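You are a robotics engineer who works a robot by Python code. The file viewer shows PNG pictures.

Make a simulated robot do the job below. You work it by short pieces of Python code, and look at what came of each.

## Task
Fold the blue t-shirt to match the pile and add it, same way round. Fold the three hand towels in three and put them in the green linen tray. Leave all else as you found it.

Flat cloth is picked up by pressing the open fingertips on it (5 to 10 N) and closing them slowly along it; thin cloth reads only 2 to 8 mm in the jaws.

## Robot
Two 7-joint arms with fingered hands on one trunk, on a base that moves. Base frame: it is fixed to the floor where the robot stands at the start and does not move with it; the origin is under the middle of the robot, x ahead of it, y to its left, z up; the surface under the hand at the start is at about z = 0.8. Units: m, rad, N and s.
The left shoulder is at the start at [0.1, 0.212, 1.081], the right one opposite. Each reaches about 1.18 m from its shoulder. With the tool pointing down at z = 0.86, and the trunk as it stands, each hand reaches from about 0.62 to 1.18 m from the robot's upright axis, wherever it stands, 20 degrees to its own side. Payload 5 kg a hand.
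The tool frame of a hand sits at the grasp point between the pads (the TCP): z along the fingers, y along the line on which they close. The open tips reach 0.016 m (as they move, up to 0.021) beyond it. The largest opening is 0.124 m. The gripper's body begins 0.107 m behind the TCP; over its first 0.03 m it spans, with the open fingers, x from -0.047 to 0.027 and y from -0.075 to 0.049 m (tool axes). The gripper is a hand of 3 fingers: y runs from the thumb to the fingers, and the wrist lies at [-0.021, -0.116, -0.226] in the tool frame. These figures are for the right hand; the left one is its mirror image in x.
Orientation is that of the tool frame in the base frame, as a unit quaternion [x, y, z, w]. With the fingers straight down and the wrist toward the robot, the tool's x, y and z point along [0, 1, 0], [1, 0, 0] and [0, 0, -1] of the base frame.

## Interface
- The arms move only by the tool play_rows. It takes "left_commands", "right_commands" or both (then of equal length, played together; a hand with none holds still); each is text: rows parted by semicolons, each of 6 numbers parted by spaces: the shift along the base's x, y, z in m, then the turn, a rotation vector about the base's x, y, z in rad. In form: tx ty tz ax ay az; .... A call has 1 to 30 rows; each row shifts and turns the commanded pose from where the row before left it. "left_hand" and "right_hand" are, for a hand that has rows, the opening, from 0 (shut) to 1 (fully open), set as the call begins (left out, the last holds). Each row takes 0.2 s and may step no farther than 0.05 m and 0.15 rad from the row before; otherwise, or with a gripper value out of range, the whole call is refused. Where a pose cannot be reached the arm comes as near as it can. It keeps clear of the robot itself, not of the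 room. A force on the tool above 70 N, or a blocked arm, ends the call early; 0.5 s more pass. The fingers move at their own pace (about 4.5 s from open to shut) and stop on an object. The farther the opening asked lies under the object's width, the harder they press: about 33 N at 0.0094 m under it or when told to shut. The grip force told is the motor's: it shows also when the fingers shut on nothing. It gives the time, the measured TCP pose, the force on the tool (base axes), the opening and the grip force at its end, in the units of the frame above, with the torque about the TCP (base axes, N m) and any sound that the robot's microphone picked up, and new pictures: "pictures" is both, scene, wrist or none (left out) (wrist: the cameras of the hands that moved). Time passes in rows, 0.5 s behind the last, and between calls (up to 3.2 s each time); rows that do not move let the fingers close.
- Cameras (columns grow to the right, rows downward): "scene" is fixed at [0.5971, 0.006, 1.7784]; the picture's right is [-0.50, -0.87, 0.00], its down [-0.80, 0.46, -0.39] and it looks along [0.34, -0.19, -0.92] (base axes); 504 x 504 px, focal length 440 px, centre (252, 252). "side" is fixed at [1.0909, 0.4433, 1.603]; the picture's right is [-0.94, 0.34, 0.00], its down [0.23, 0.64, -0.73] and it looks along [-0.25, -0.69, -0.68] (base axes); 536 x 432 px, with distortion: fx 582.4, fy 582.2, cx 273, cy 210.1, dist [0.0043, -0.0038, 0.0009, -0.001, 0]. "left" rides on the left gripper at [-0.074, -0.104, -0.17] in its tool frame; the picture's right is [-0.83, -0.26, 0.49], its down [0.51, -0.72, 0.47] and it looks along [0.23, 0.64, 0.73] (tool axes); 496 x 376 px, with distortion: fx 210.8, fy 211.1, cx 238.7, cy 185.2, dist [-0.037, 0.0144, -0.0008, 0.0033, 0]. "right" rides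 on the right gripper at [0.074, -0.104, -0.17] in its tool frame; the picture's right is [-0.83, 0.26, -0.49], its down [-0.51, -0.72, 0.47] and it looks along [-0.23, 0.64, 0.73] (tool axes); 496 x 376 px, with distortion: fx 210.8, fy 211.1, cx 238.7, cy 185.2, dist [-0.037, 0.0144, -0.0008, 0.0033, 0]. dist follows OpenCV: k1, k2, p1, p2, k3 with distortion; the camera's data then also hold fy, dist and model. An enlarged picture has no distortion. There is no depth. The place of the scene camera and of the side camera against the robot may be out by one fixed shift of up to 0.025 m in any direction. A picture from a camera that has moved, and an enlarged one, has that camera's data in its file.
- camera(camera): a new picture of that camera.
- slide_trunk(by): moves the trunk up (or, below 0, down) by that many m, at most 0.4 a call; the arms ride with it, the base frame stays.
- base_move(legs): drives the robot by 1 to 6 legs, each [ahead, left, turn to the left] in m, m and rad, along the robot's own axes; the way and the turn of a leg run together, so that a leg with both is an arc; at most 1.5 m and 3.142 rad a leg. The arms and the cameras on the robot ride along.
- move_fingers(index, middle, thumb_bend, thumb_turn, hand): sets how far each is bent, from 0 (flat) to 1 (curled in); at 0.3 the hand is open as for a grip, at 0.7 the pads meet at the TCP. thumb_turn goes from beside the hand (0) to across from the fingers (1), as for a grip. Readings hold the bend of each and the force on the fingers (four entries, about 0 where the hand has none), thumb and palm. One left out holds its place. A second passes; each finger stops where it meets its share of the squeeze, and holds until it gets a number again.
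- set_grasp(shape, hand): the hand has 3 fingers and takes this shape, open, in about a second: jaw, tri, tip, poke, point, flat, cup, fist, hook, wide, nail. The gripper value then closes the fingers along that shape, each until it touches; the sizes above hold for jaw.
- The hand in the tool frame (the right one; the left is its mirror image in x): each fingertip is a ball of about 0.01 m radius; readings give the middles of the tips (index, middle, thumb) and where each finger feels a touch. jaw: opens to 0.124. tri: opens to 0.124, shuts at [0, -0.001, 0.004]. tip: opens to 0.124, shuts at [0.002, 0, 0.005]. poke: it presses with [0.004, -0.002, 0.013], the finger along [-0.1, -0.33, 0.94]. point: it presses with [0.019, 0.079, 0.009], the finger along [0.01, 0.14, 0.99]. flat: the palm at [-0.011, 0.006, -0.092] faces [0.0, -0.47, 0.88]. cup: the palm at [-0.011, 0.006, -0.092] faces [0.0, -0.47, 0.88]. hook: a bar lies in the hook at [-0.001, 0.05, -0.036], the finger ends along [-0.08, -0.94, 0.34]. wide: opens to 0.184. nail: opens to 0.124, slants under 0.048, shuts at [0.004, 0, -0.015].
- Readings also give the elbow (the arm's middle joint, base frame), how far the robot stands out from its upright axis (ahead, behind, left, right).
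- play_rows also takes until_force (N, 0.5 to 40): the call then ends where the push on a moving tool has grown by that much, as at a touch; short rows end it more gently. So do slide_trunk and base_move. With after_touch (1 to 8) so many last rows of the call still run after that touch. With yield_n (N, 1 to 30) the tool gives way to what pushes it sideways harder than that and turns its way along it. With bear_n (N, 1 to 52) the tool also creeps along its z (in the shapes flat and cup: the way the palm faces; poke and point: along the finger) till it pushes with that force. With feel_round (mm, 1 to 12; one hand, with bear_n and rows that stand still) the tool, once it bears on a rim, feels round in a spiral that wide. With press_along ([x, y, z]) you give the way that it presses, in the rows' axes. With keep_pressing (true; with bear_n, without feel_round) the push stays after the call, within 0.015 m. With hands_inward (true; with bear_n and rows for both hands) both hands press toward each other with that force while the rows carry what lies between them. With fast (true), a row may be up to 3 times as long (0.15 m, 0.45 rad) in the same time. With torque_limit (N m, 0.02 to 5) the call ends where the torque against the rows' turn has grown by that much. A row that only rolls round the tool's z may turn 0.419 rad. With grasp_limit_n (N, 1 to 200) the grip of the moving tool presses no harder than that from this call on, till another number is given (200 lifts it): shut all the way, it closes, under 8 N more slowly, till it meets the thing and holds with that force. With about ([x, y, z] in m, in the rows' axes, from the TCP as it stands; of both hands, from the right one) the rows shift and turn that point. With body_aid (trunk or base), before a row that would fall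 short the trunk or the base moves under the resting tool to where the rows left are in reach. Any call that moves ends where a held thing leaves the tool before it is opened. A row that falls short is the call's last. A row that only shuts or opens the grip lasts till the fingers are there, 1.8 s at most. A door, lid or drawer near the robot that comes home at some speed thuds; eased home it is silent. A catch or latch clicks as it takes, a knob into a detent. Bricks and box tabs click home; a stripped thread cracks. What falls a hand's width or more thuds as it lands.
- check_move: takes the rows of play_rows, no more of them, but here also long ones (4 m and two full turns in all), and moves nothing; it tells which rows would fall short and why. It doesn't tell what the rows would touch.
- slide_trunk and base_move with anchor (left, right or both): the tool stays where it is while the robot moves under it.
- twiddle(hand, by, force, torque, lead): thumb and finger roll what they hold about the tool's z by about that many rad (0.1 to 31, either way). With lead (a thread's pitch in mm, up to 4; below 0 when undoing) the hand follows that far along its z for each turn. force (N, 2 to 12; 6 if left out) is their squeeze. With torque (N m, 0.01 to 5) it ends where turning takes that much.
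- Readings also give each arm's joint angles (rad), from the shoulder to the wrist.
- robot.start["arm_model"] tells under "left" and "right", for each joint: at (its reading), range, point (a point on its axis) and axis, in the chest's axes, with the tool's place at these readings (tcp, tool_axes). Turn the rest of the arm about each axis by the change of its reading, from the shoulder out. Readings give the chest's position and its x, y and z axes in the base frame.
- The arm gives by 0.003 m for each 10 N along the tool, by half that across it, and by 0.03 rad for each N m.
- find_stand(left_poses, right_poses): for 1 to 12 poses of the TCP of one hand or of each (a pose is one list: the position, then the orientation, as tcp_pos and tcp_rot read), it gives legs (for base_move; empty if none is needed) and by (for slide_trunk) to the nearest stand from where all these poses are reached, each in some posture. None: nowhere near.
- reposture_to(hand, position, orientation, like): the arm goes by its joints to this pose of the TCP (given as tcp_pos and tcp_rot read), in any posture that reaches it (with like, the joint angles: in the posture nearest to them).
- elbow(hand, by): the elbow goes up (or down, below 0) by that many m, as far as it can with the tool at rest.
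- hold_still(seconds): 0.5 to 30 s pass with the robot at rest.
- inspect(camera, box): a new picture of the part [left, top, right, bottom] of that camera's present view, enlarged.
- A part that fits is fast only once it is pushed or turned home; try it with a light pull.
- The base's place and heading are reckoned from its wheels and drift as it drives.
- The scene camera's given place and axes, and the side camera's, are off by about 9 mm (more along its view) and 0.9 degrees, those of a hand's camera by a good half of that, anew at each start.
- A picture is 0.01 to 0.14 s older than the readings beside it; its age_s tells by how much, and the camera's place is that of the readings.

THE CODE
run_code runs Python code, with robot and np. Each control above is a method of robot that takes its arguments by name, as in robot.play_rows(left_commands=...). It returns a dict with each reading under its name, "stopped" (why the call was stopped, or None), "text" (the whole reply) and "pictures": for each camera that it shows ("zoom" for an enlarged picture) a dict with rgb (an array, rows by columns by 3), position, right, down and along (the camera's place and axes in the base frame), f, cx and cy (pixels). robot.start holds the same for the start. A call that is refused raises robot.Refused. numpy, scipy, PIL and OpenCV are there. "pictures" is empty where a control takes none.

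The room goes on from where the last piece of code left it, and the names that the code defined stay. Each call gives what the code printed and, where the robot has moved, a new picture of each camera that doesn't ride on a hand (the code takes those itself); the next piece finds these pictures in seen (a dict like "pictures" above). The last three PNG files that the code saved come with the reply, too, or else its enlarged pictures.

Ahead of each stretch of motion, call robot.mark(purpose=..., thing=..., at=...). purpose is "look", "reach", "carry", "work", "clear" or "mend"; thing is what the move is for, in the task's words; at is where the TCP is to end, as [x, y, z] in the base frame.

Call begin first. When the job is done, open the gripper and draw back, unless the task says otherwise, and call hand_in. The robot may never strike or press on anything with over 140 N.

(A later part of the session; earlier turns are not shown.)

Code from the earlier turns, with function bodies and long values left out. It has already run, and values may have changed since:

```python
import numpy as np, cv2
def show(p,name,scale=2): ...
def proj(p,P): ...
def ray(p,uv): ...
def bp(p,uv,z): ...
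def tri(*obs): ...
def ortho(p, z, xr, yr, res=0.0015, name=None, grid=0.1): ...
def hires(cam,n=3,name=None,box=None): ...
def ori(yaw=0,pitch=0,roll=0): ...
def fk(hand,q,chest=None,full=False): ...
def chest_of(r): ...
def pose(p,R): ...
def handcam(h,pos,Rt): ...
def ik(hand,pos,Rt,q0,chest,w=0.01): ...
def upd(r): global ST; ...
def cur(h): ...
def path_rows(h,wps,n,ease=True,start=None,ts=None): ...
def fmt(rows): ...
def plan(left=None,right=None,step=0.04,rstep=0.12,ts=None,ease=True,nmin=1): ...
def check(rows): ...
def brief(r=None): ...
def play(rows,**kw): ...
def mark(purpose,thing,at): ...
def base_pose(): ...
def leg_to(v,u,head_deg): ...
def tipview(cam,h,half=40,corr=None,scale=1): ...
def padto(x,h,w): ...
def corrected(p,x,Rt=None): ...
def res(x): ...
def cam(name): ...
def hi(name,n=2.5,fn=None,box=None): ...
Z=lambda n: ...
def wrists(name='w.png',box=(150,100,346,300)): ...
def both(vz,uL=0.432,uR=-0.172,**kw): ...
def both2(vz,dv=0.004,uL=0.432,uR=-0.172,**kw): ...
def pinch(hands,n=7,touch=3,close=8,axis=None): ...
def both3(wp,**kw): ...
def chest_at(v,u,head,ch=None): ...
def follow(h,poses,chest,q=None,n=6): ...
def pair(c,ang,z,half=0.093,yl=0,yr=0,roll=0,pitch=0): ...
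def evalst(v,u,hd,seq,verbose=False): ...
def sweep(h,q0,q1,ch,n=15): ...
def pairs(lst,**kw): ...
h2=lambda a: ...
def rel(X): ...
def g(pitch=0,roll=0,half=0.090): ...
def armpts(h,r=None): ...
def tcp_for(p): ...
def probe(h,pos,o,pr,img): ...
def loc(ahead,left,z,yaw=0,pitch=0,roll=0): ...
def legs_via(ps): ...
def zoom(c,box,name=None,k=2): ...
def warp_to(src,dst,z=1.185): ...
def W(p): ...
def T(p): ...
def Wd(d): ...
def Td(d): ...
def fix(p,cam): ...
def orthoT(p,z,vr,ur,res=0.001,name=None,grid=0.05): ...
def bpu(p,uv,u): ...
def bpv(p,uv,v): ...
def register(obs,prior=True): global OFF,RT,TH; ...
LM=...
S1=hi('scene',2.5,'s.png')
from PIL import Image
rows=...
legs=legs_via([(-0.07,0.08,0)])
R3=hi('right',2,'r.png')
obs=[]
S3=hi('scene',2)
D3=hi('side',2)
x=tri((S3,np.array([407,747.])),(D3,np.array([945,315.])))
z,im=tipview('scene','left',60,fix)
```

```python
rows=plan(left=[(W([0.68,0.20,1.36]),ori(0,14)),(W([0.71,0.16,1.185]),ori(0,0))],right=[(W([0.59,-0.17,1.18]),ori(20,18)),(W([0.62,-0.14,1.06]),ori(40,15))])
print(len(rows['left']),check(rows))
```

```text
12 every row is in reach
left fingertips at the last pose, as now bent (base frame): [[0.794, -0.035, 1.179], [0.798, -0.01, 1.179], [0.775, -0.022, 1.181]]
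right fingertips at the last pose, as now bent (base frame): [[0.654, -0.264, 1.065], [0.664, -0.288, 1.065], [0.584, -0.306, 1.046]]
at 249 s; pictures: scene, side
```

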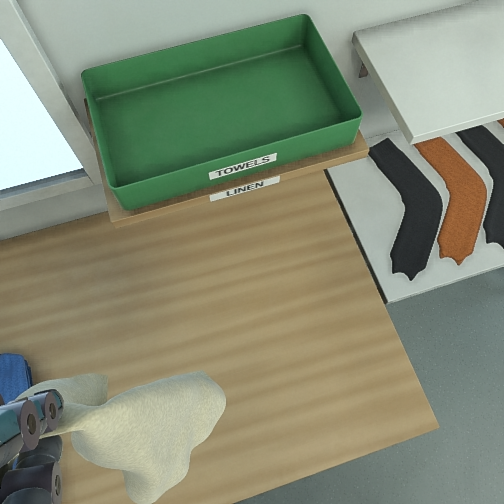

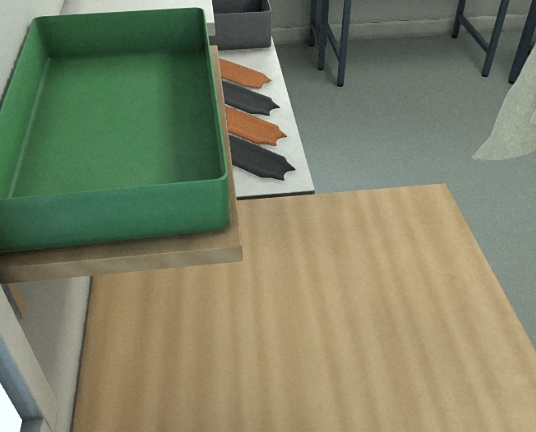

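```python
mark('carry','beige hand towel',W([0.71,0.16,1.185]))
r=play(rows); brief()
S4=hi('scene',2,'s.png'); D4=hi('side',2,'d.png'); R4=hi('right',2,'r.png')
```

```text
t 251.6 stopped: None
  left T [0.7106 0.1589 1.185 ] yaw,roll,-pitch [ 0.2  0.1 -0.4] F [-0.3, 0.1, 0.2] w 0.0 g 33.5 elbowT [0.36 0.56 1.39]
  right T [ 0.6205 -0.1405  1.0599] yaw,roll,-pitch [ 40.    0.1 -15.2] F [-0.4, -0.3, 0.4] w 0.0604 g 0.0 elbowT [ 0.19 -0.56  1.12]
at 253 s; pictures: scene, side, s.png, d.png, r.png
```

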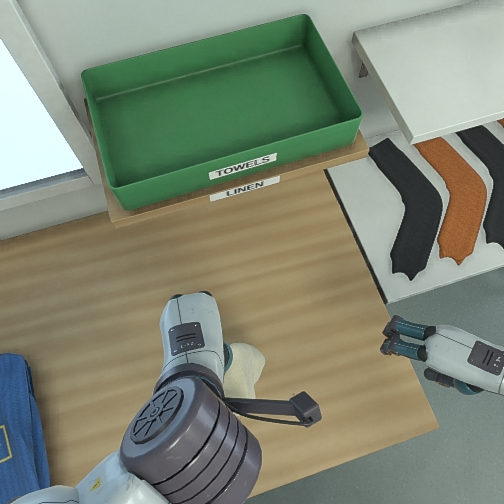

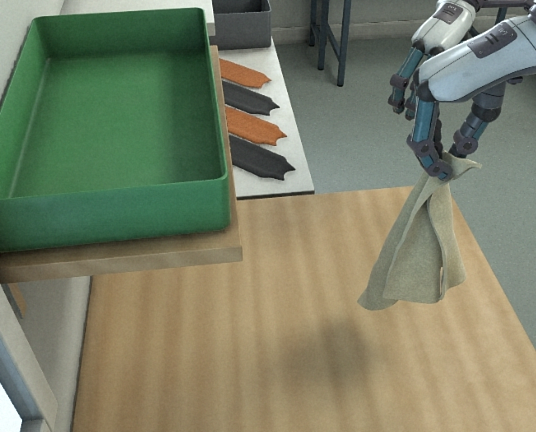

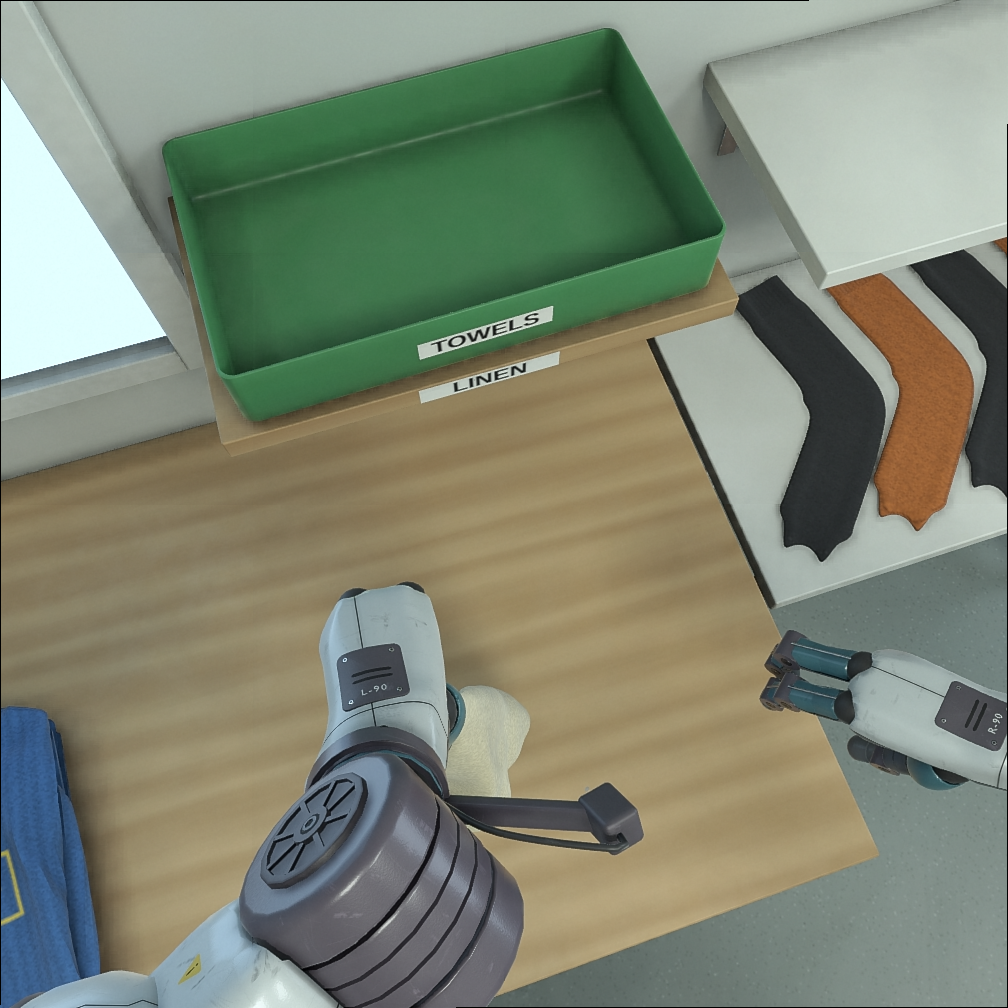

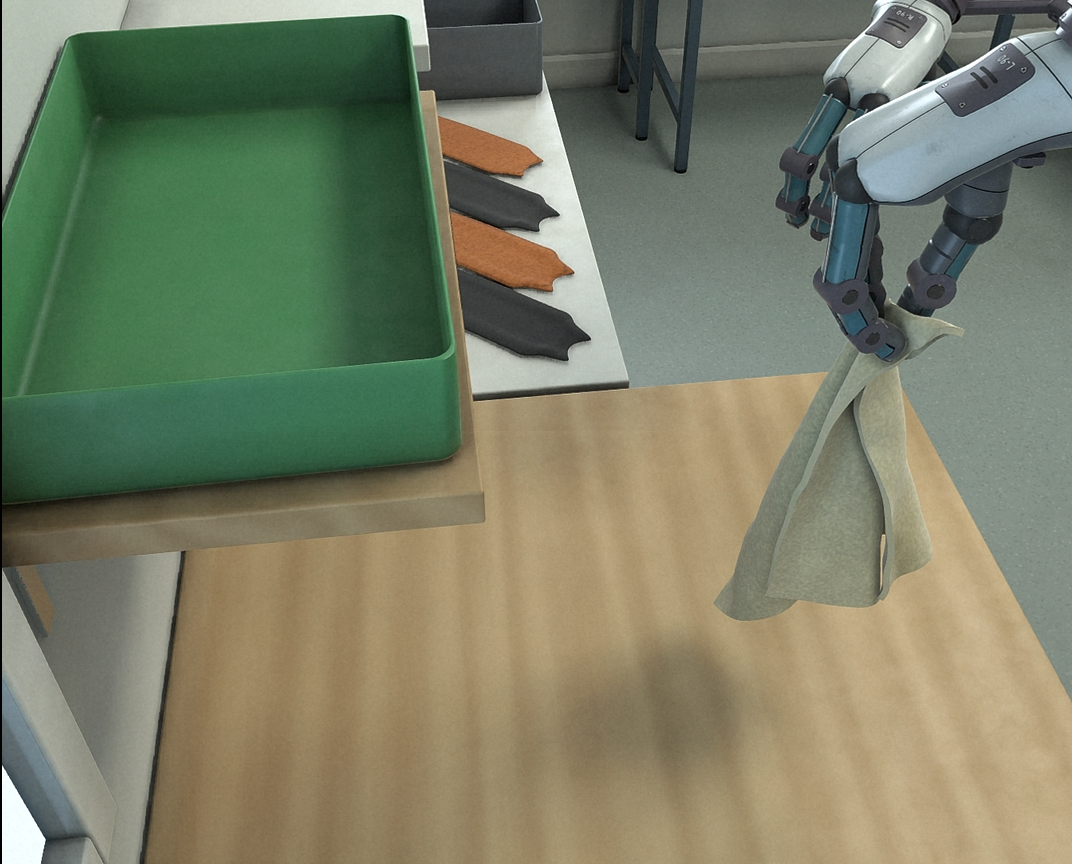

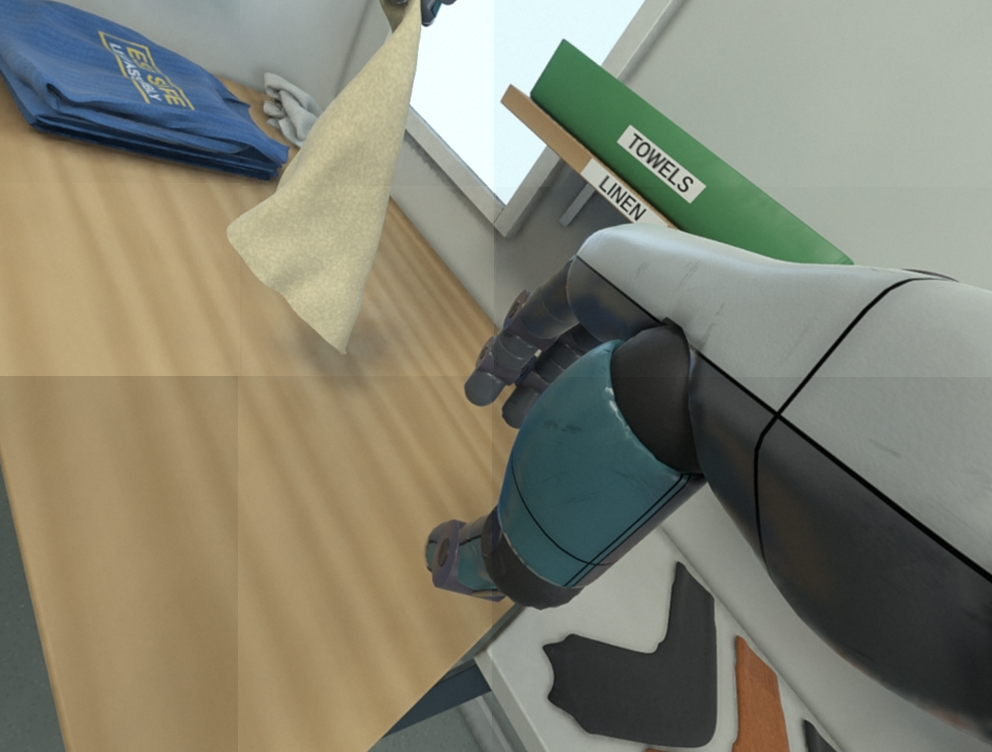

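```python
Dz=fix(zoom('side',[340,140,510,320],'dz.png',2),'side')
L7=hi('left',2,'l.png')
x=tri((R4,np.array([345,353.])),(D4,np.array([714,602.]))); print(T(x[0]),x[1])
```

```text
[0.7593 0.0991 0.853 ] [0.002, 0.002]
at 253 s; pictures: dz.png, l.png
```

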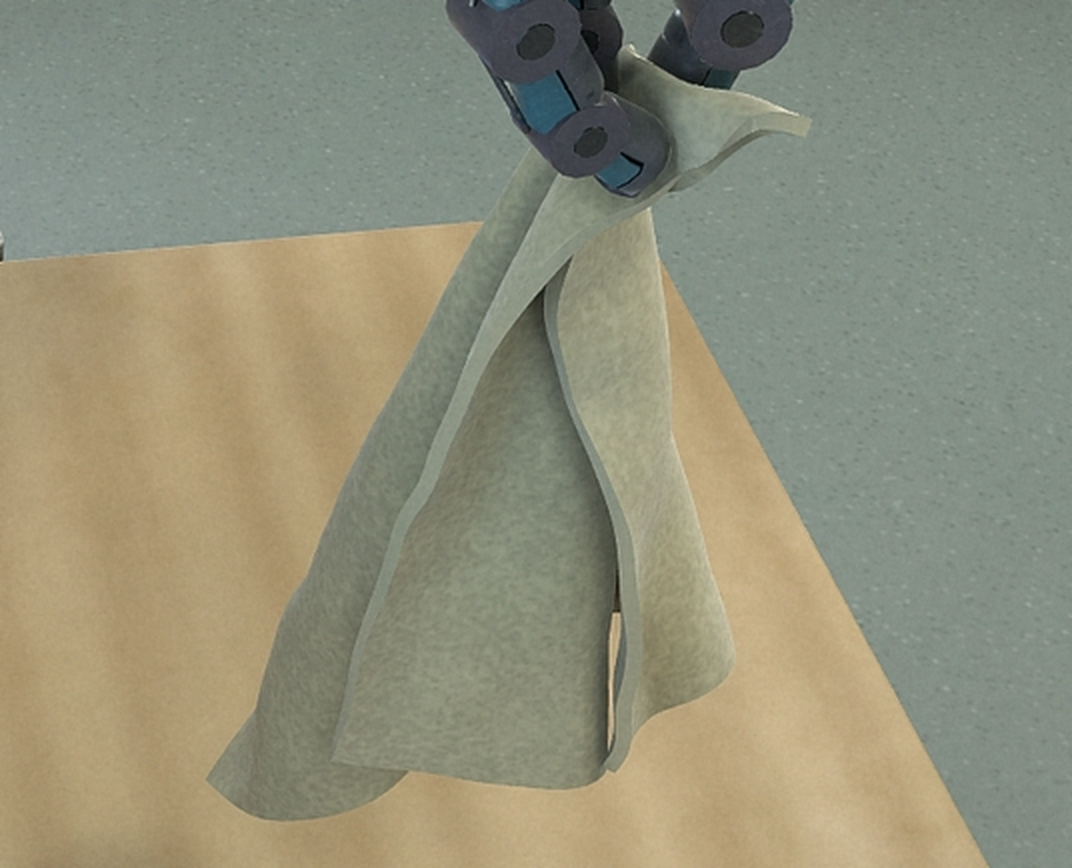

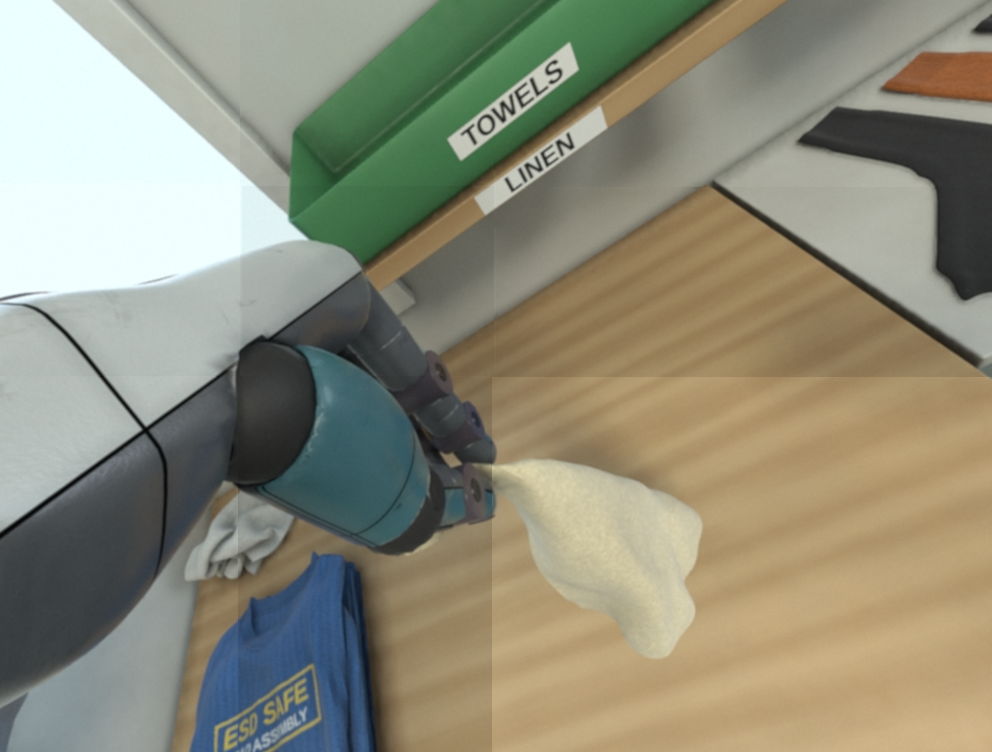

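```python
def ray(p,uv):
    a=bp(p,np.array(uv,float),0.0); o=p['position']; d=a-o; return T(o),Td(d/np.linalg.norm(d))
P=T(cur('left')[0]); P[2]-=0.008
for nm,uv in (('A',(335,762)),('B',(612,770)),('tip',(806,125)),('C',(207,778))):
    o,d=ray(Dz,uv)
    print(nm)
    for t in np.arange(0.75,1.12,0.04):
        X=o+t*d; print('  ',(X-P).round(3),round(np.linalg.norm(X-P),3))
# earlier scene picture
P3=np.array([0.6274,0.2453,1.518])
for nm,uv in (('A',(208,763)),('B',(252,985))):
    o,d=ray(S3,uv); print(nm)
    for t in np.arange(0.44,0.58,0.03):
        X=o+t*d; print('  ',(X-P3).round(3),round(np.linalg.norm(X-P3),3))
```

```text
Traceback (most recent call last):
  File "code2", line 22, in bp
    o,d=ray(p,uv); return o+d*(z-o[2])/d[2]
        ~~~^^^^^^
  File "code110", line 2, in ray
    a=bp(p,np.array(uv,float),0.0); o=p['position']; d=a-o; return T(o),Td(d/np.linalg.norm(d))
  File "code2", line 22, in bp
    o,d=ray(p,uv); return o+d*(z-o[2])/d[2]
        ~~~^^^^^^
  File "code110", line 2, in ray
    a=bp(p,np.array(uv,float),0.0); o=p['position']; d=a-o; return T(o),Td(d/np.linalg.norm(d))
RecursionError: maximum recursion depth exceeded
at 253 s; pictures: none, as the robot has not moved
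```

```python
def ray(p,uv):
    f=p['f']; fy=p.get('fy',f)
    if p.get('dist') is not None:
        K=np.array([[f,0,p['cx']],[0,fy,p['cy']],[0,0,1.]])
        x,y=cv2.undistortPoints(np.array([[uv]],float),K,np.array(p['dist'],float))[0,0]
    else: x,y=(uv[0]-p['cx'])/f,(uv[1]-p['cy'])/fy
    d=x*np.array(p['right'])+y*np.array(p['down'])+np.array(p['along'])
    return np.array(p['position'],float),d/np.linalg.norm(d)
def rayT(p,uv):
    o,d=ray(p,np.array(uv,float)); return T(o),Td(d)
x=tri((R4,np.array([345,353.])),(D4,np.array([714,602.]))); print(T(x[0]),x[1])
print(Dz['rgb'].shape,Dz['f'],Dz['cx'])
P=T(cur('left')[0]); P[2]-=0.008
for nm,uv in (('A',(335,762)),('B',(612,770)),('C',(207,778))):
    o,d=rayT(Dz,h2(np.array(uv,float)))
    print(nm)
    for t in np.arange(0.79,1.0,0.04):
        X=o+t*d; print('  ',(X-P).round(3),round(np.linalg.norm(X-P),3))
P3=np.array([0.6274,0.2453,1.518])
for nm,uv in (('A',(208,763)),('B',(252,985))):
    o,d=rayT(S3,uv); print(nm)
    for t in np.arange(0.44,0.58,0.03):
        X=o+t*d; print('  ',(X-P3).round(3),round(np.linalg.norm(X-P3),3))
```

```text
[0.7593 0.0991 0.853 ] [0.002, 0.002]
(434, 536, 3) 1403.3 -98.6
A
   [ 0.119  0.008 -0.211] 0.242
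   [ 0.106 -0.015 -0.242] 0.264
   [ 0.093 -0.038 -0.272] 0.29
   [ 0.08  -0.06  -0.303] 0.319
   [ 0.068 -0.083 -0.333] 0.35
   [ 0.055 -0.105 -0.363] 0.382
B
   [ 0.052  0.034 -0.199] 0.208
   [ 0.036  0.013 -0.228] 0.232
   [ 0.02  -0.008 -0.258] 0.259
   [ 0.004 -0.029 -0.288] 0.29
   [-0.013 -0.051 -0.318] 0.322
   [-0.029 -0.072 -0.348] 0.356
C
   [ 0.152  0.    -0.219] 0.266
   [ 0.141 -0.023 -0.25 ] 0.288
   [ 0.13  -0.046 -0.28 ] 0.312
   [ 0.119 -0.069 -0.311] 0.34
   [ 0.108 -0.092 -0.342] 0.37
   [ 0.097 -0.115 -0.373] 0.402
A
   [ 0.047  0.008 -0.159] 0.166
   [ 0.053  0.016 -0.188] 0.196
   [ 0.059  0.024 -0.216] 0.225
   [ 0.065  0.032 -0.244] 0.255
   [ 0.071  0.04  -0.272] 0.284
B
   [-0.047  0.01  -0.168] 0.175
   [-0.048  0.018 -0.197] 0.203
   [-0.048  0.027 -0.225] 0.232
   [-0.049  0.035 -0.254] 0.261
   [-0.049  0.043 -0.283] 0.291
at 253 s; pictures: none, as the robot has not moved
```

```python
for nm,uv in (('A',(767,596)),('B',(880,603))):
    o,d=rayT(D4,uv); print(nm)
    for t in np.arange(0.79,0.93,0.03):
        X=o+t*d; print('  ',(X-P).round(3),round(np.linalg.norm(X-P),3))
rows=plan(left=[(W([0.70,0.17,1.21]),ori(-85,0))],right=[(W([0.67,-0.06,1.01]),ori(0,0,55))])
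print(len(rows['left']),check(rows))
```

```text
A
   [ 0.052  0.036 -0.196] 0.206
   [ 0.044  0.019 -0.219] 0.224
   [ 0.036  0.001 -0.242] 0.245
   [ 0.028 -0.016 -0.265] 0.267
   [ 0.02  -0.034 -0.288] 0.29
B
   [-0.015  0.059 -0.186] 0.195
   [-0.025  0.043 -0.208] 0.214
   [-0.036  0.026 -0.231] 0.235
   [-0.047  0.01  -0.253] 0.258
   [-0.058 -0.007 -0.276] 0.282
15 every row is in reach
left fingertips at the last pose, as now bent (base frame): [[0.773, -0.016, 1.204], [0.798, -0.018, 1.205], [0.785, 0.003, 1.205]]
right fingertips at the last pose, as now bent (base frame): [[0.733, -0.228, 1.014], [0.728, -0.241, 0.994], [0.651, -0.212, 1.008]]
at 253 s; pictures: scene, side
```

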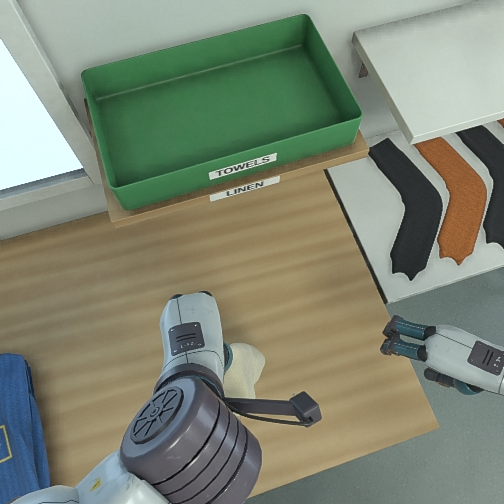

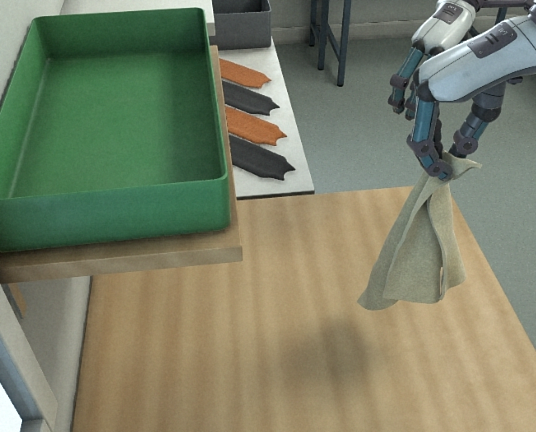

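```python
rows=plan(left=[(W([0.70,0.17,1.21]),ori(-85,0))],right=[(W([0.725,-0.01,1.06]),ori(0,0,60))])
print(check(rows))
mark('reach','beige hand towel',W([0.73,0.14,1.01]))
r=play(rows,right_hand=0.38); brief()
S5=hi('scene',2,'s.png'); D5=zoom('side',[330,110,520,330],'d.png',2); R5=hi('right',2,'r.png')
```

```text
every row is in reach
left fingertips at the last pose, as now bent (base frame): [[0.773, -0.016, 1.204], [0.798, -0.018, 1.205], [0.785, 0.003, 1.205]]
right fingertips at the last pose, as now bent (base frame): [[0.798, -0.195, 1.065], [0.794, -0.207, 1.043], [0.717, -0.179, 1.058]]
t 256.4 stopped: None
  left T [0.6992 0.1698 1.2107] yaw,roll,-pitch [-85.3  -0.3   0.4] F [-0.3, 0.1, -0.4] w 0.0 g 32.8 elbowT [0.38 0.55 1.33]
  right T [ 0.7246 -0.0104  1.0599] yaw,roll,-pitch [-0.  59.9  0.1] F [-1.0, -0.6, 0.8] w 0.0456 g 0.0 elbowT [ 0.26 -0.45  1.01]
at 260 s; pictures: scene, side, s.png, d.png, r.png
```

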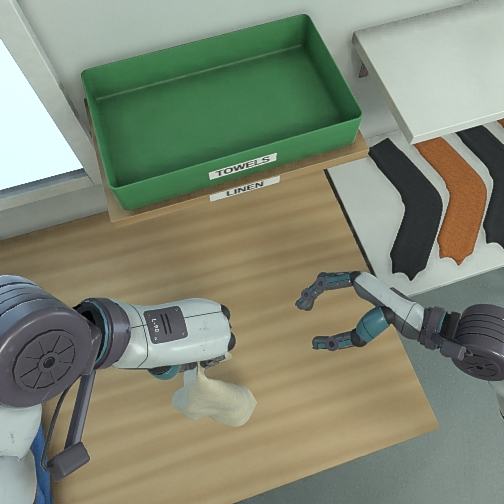

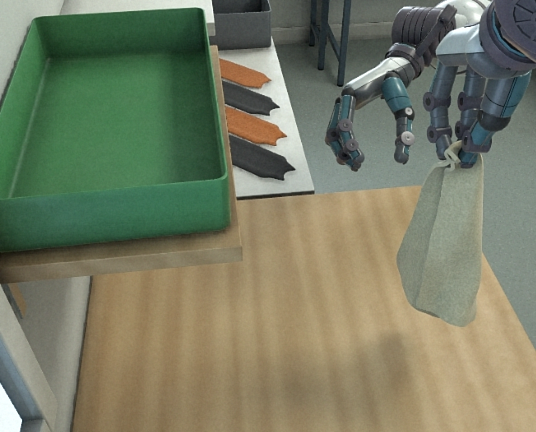

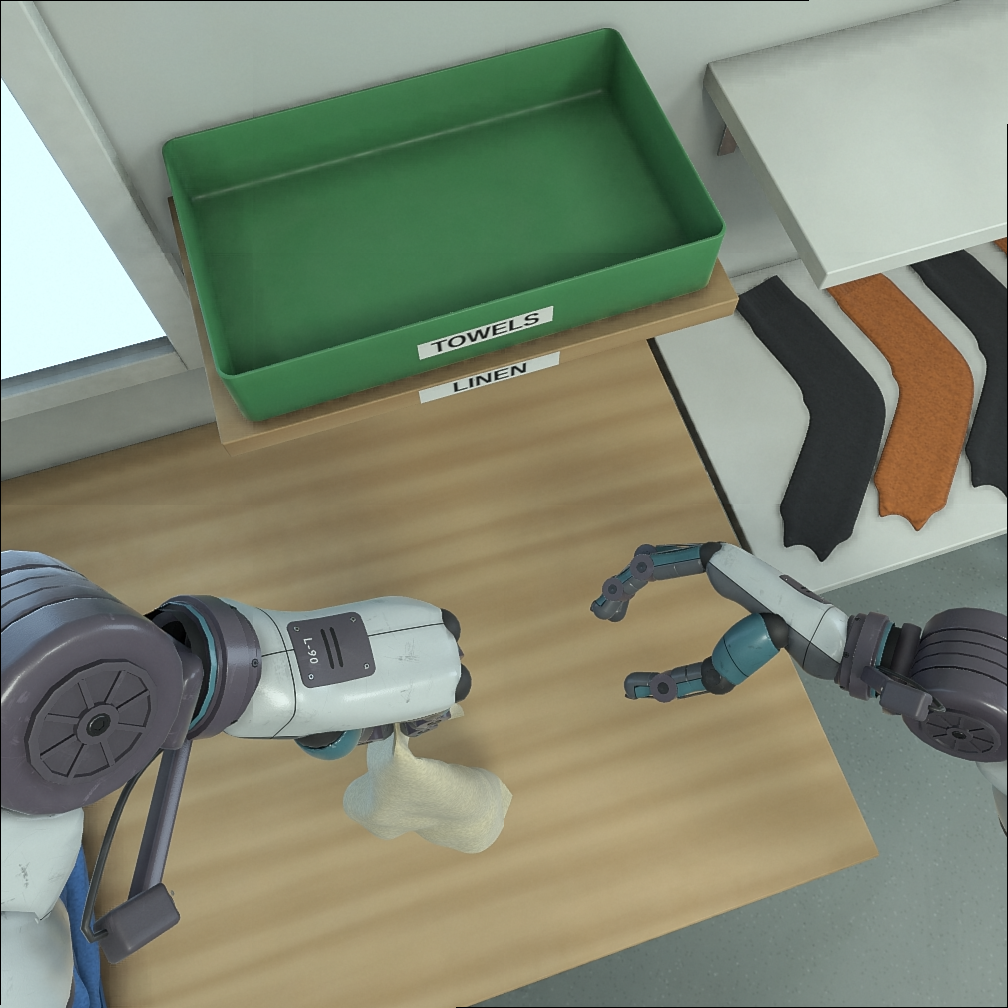

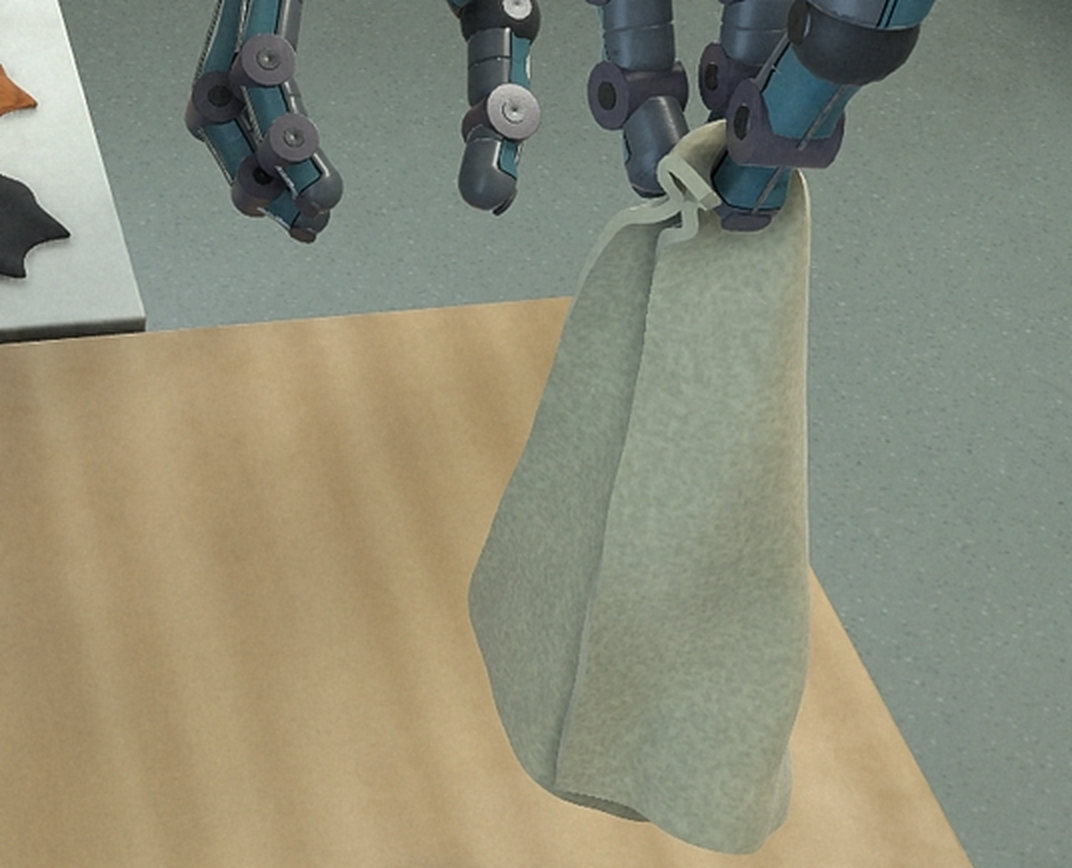

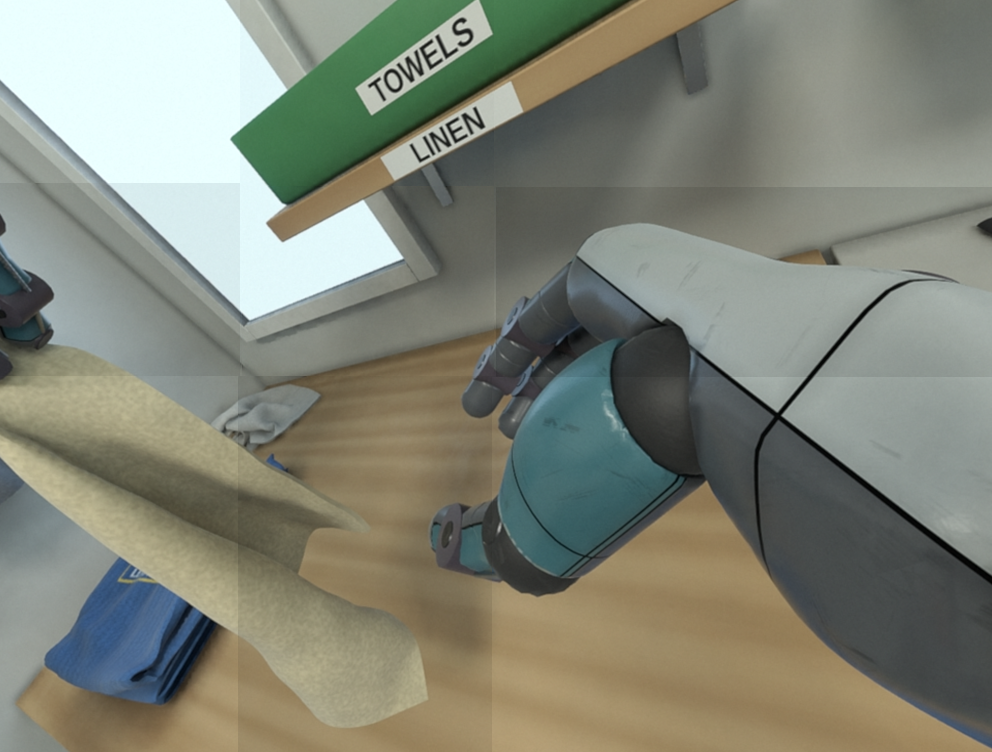

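```python
Rz=zoom('right',[90,210,230,340],'rz.png',2)
Sz=zoom('scene',[160,330,280,440],'sz.png',2)
for obs in ([(R5,(371,530)),(D5,h2(np.array([468,595.])))],[(R5,(371,530)),(S5,(462,708))],[(D5,h2(np.array([468,595.]))),(S5,(462,708))]):
    x=tri(*[(p,np.array(uv,float)) for p,uv in obs]); print(T(x[0]).round(4),x[1])
x=tri((R5,np.array([428,697.])),(S5,np.array([511,794.]))); print('C',T(x[0]).round(4),x[1])
```

```text
[0.7228 0.1325 0.9789] [0.0031, 0.0031]
[0.7259 0.1372 0.9758] [0.0043, 0.0043]
[0.7283 0.1364 0.9849] [0.0002, 0.0002]
C [0.6467 0.1155 0.8739] [0.0075, 0.0075]
at 260 s; pictures: rz.png, sz.png
```

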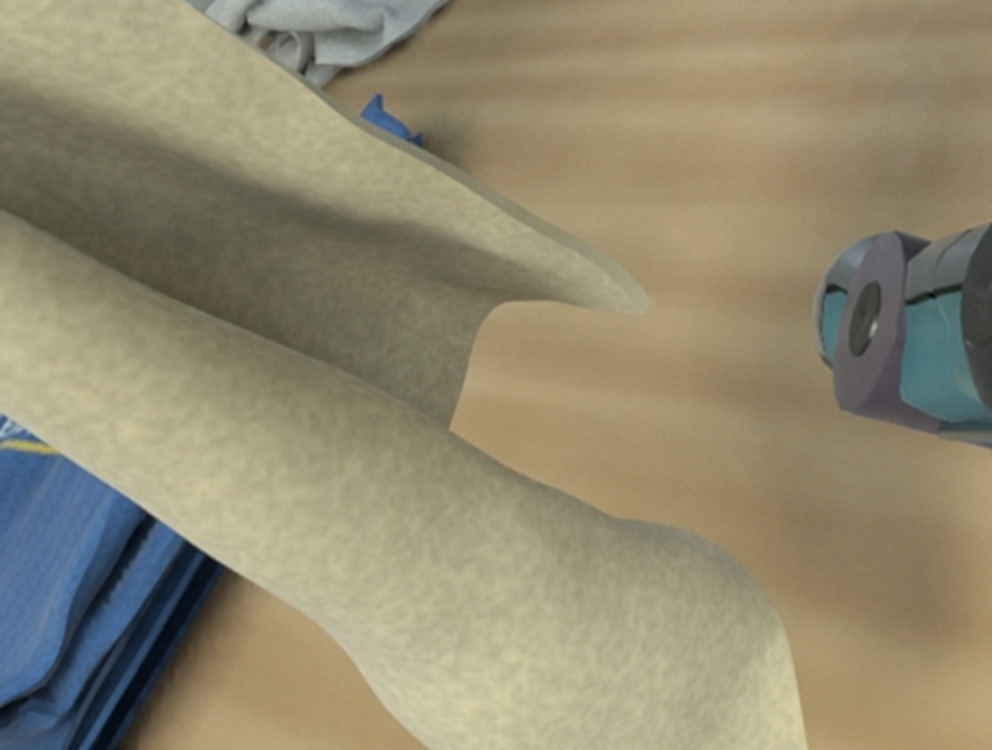

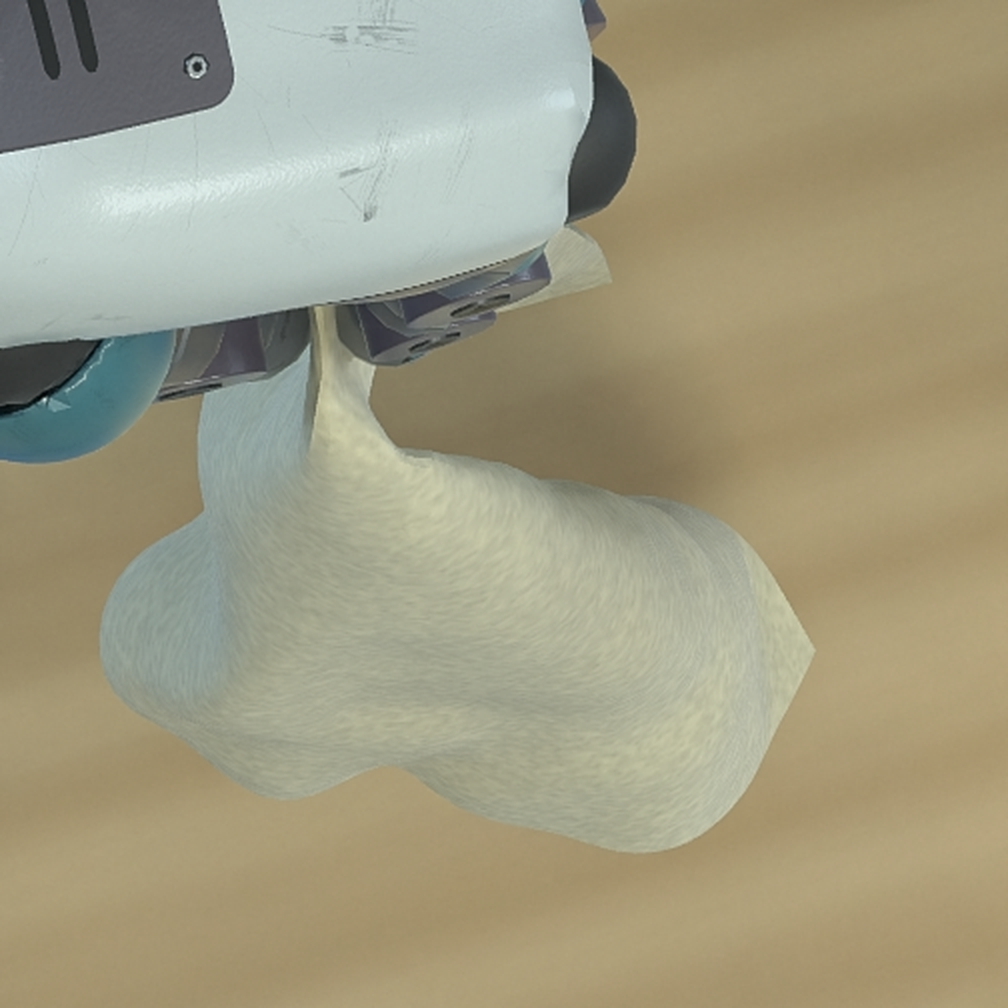

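```python
rows=plan(right=[(W([0.727,0.09,1.025]),ori(0,0,65)),(W([0.727,0.165,1.019]),ori(0,0,65))],step=0.03)
r=play(rows); brief()
R6=zoom('right',[110,150,300,330],'rz.png',2)
D6=zoom('side',[330,110,520,330],'d.png',2)
```

```text
t 262.5 stopped: None
  left T [0.6993 0.1697 1.2106] yaw,roll,-pitch [-85.2  -0.4   0.5] F [-0.2, -0.3, -0.4] w 0.0 g 33.4 elbowT [0.38 0.55 1.33]
  right T [0.7274 0.1647 1.019 ] yaw,roll,-pitch [ 0.1 64.9 -0.1] F [-0.7, -0.5, 0.6] w 0.0456 g 0.0 elbowT [ 0.3  -0.32  0.95]
at 263 s; pictures: scene, side, rz.png, d.png
```

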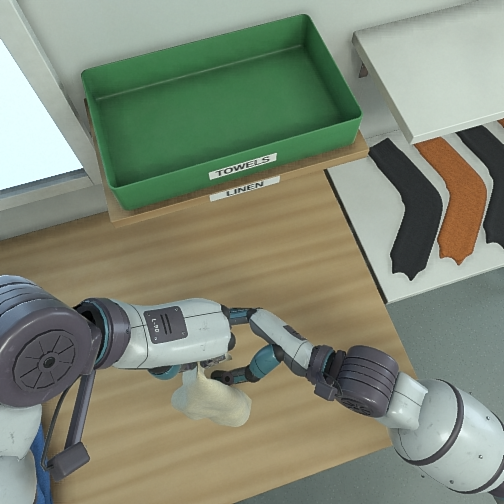

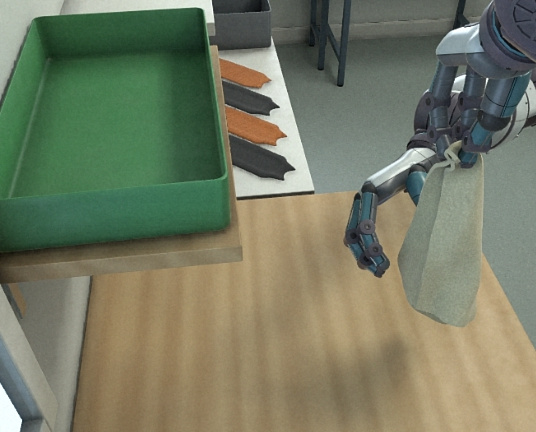

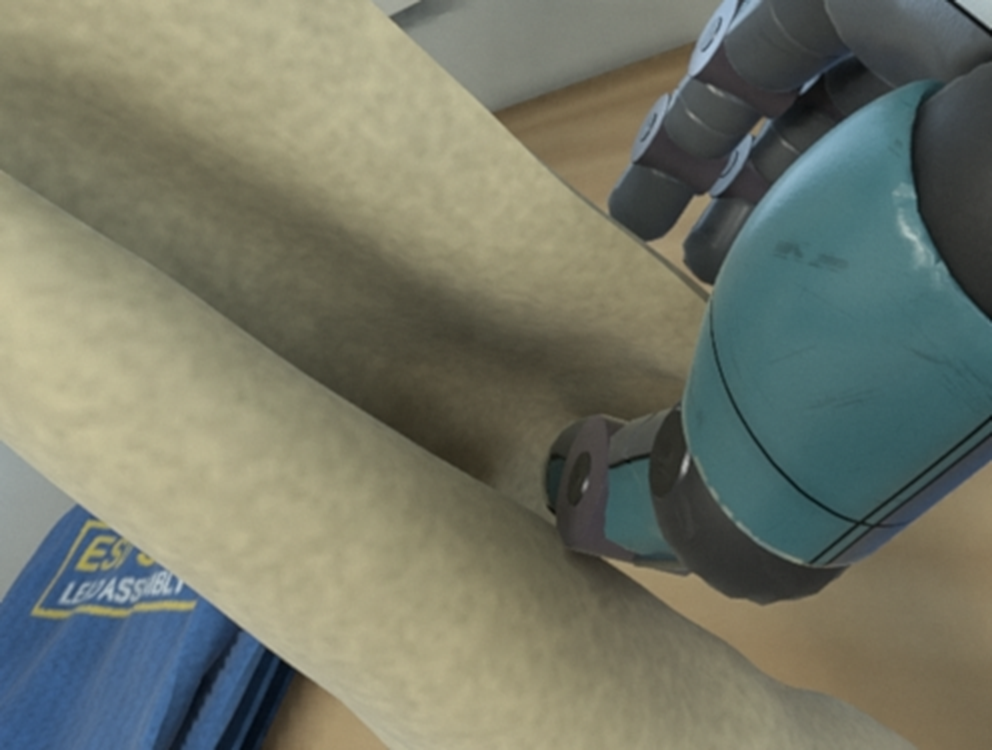

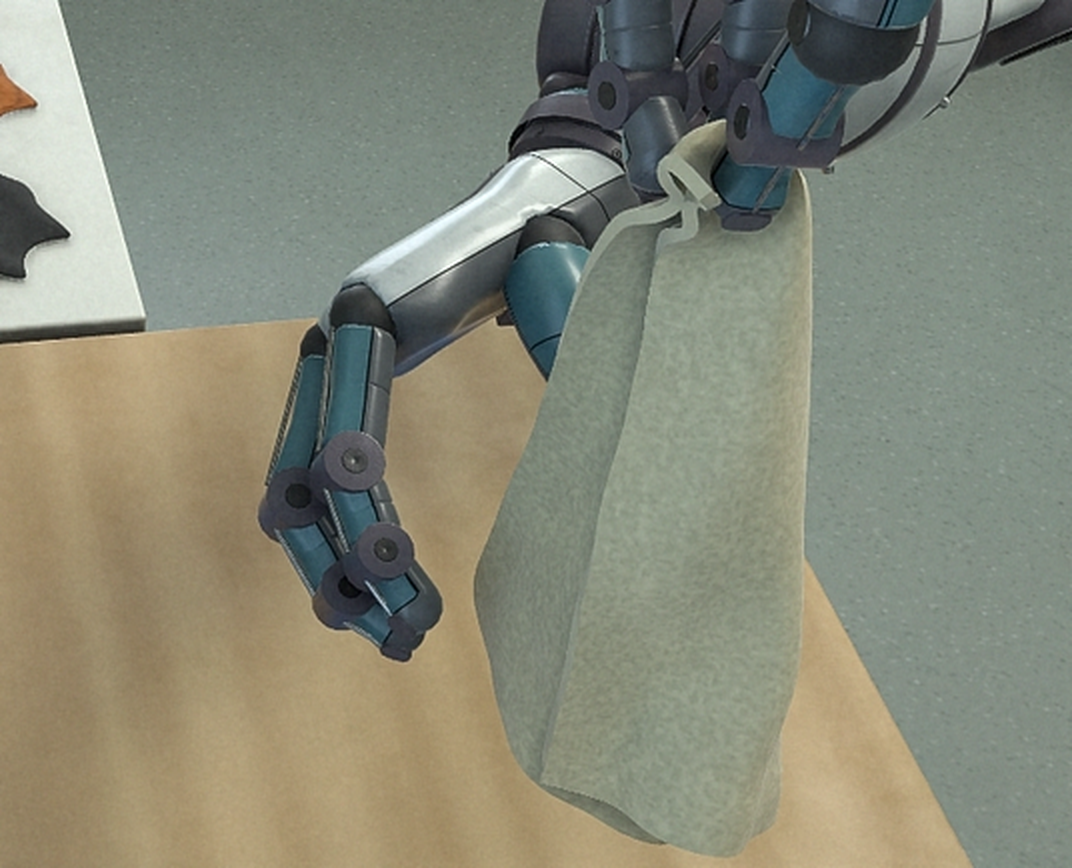

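```python
r=play({'right':Z(3)},right_hand=0); brief()
print(r['right_bend'],r['right_fingertips'],r['right_finger forces'])
R6=zoom('right',[110,150,300,330],'rz.png',2)
D6=zoom('side',[330,110,520,330],'d.png',2)
```

```text
t 266.9 stopped: None
  left T [0.6994 0.1698 1.2104] yaw,roll,-pitch [-85.2  -0.4   0.5] F [-0.4, -0.1, -0.5] w 0.0 g 32.7 elbowT [0.38 0.55 1.33]
  right T [0.7274 0.1645 1.019 ] yaw,roll,-pitch [-0.  64.9  0.1] F [-0.7, -0.5, 0.9] w 0.0 g 32.6 elbowT [ 0.3  -0.32  0.95]
[0.69, 0.72, 0.7, 1.0] [[0.0087, 0.0049, 0.0059], [-0.0184, 0.0011, 0.004], [0.0, -0.0134, 0.0042]] [0.0, 0.1, 0.1, 0.1, 0.0, 0.0]
at 267 s; pictures: scene, side, rz.png, d.png
```

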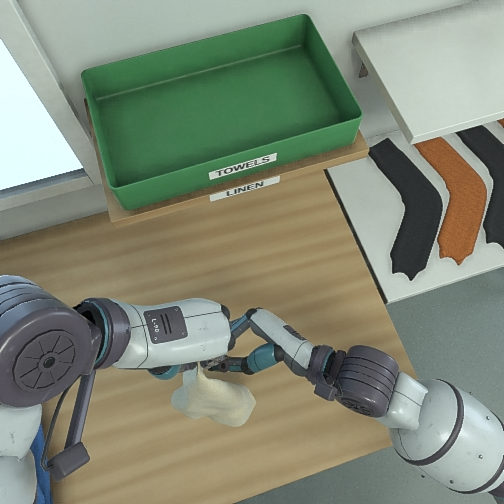

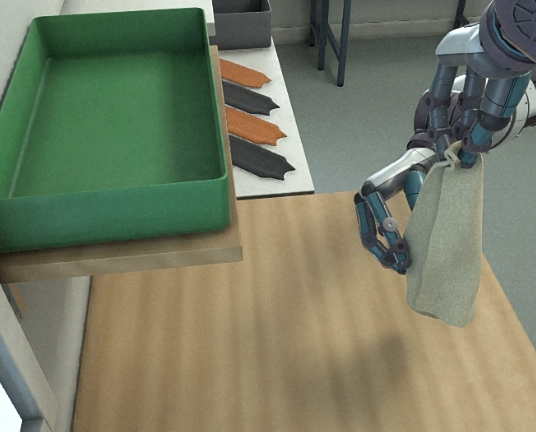

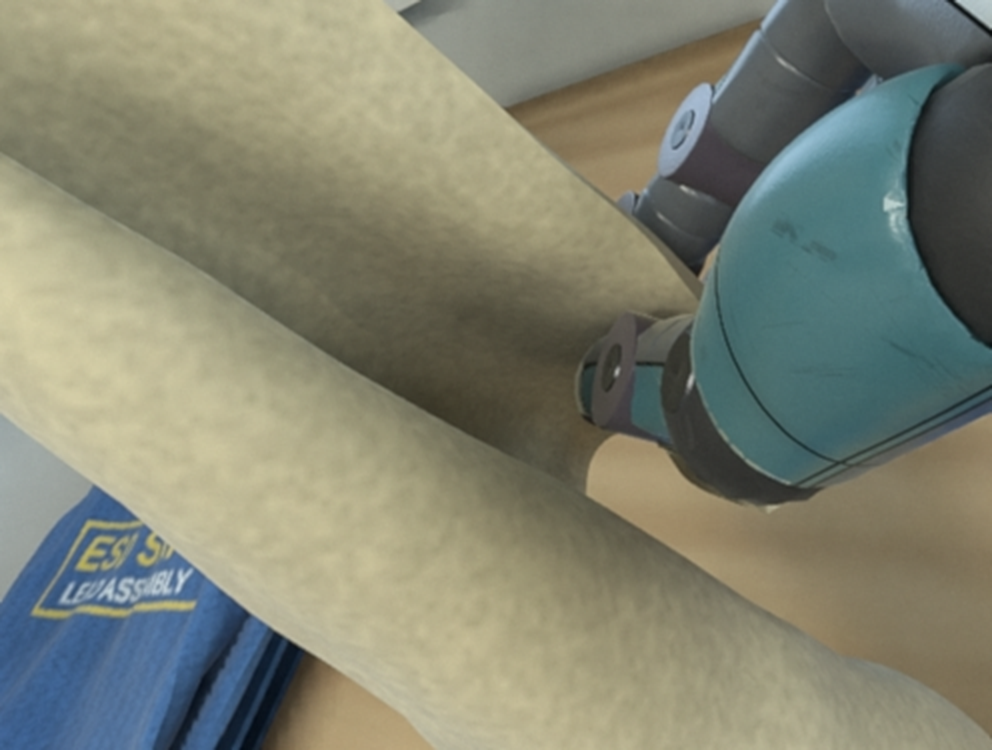

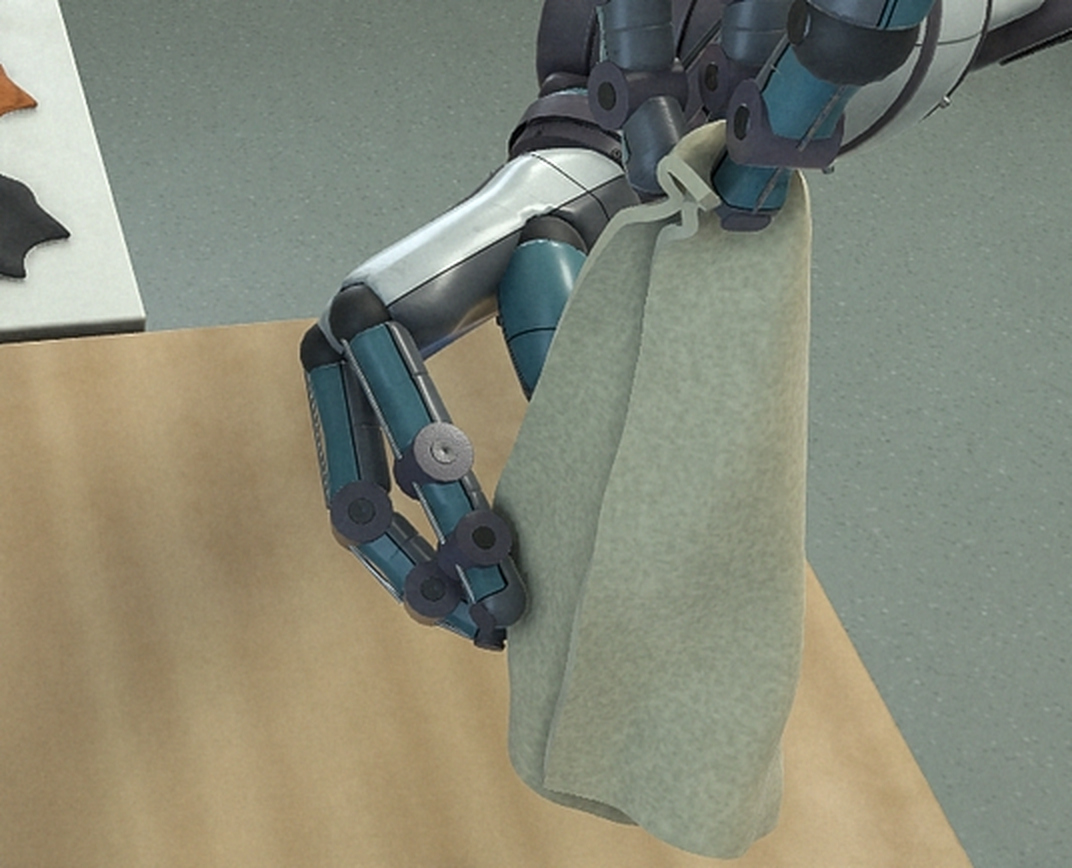

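```python
Lp=[];Rp=[]
for s in (0.25,0.5,0.75,1.0):
    a=np.radians(90*s); m=np.array([0.713,0.167,1.115])*(1-s)+np.array([0.62,0.10,1.10])*s
    d=np.array([-0.014*(1-s),0.0955*np.sin(a),0.0955*np.cos(a)])
    Lp.append((W(m+d),ori(-85+50*s,0))); Rp.append((W(m-d),ori(10*s,0,65-60*s)))
rows=plan(left=Lp,right=Rp,step=0.03,rstep=0.1); print(len(rows['left']),check(rows))
```

```text
13 every row is in reach
left fingertips at the last pose, as now bent (base frame): [[0.71, 0.025, 1.094], [0.727, 0.044, 1.095], [0.703, 0.045, 1.095]]
right fingertips at the last pose, as now bent (base frame): [[0.665, -0.14, 1.094], [0.659, -0.167, 1.094], [0.647, -0.148, 1.096]]
at 269 s; pictures: scene, side
```

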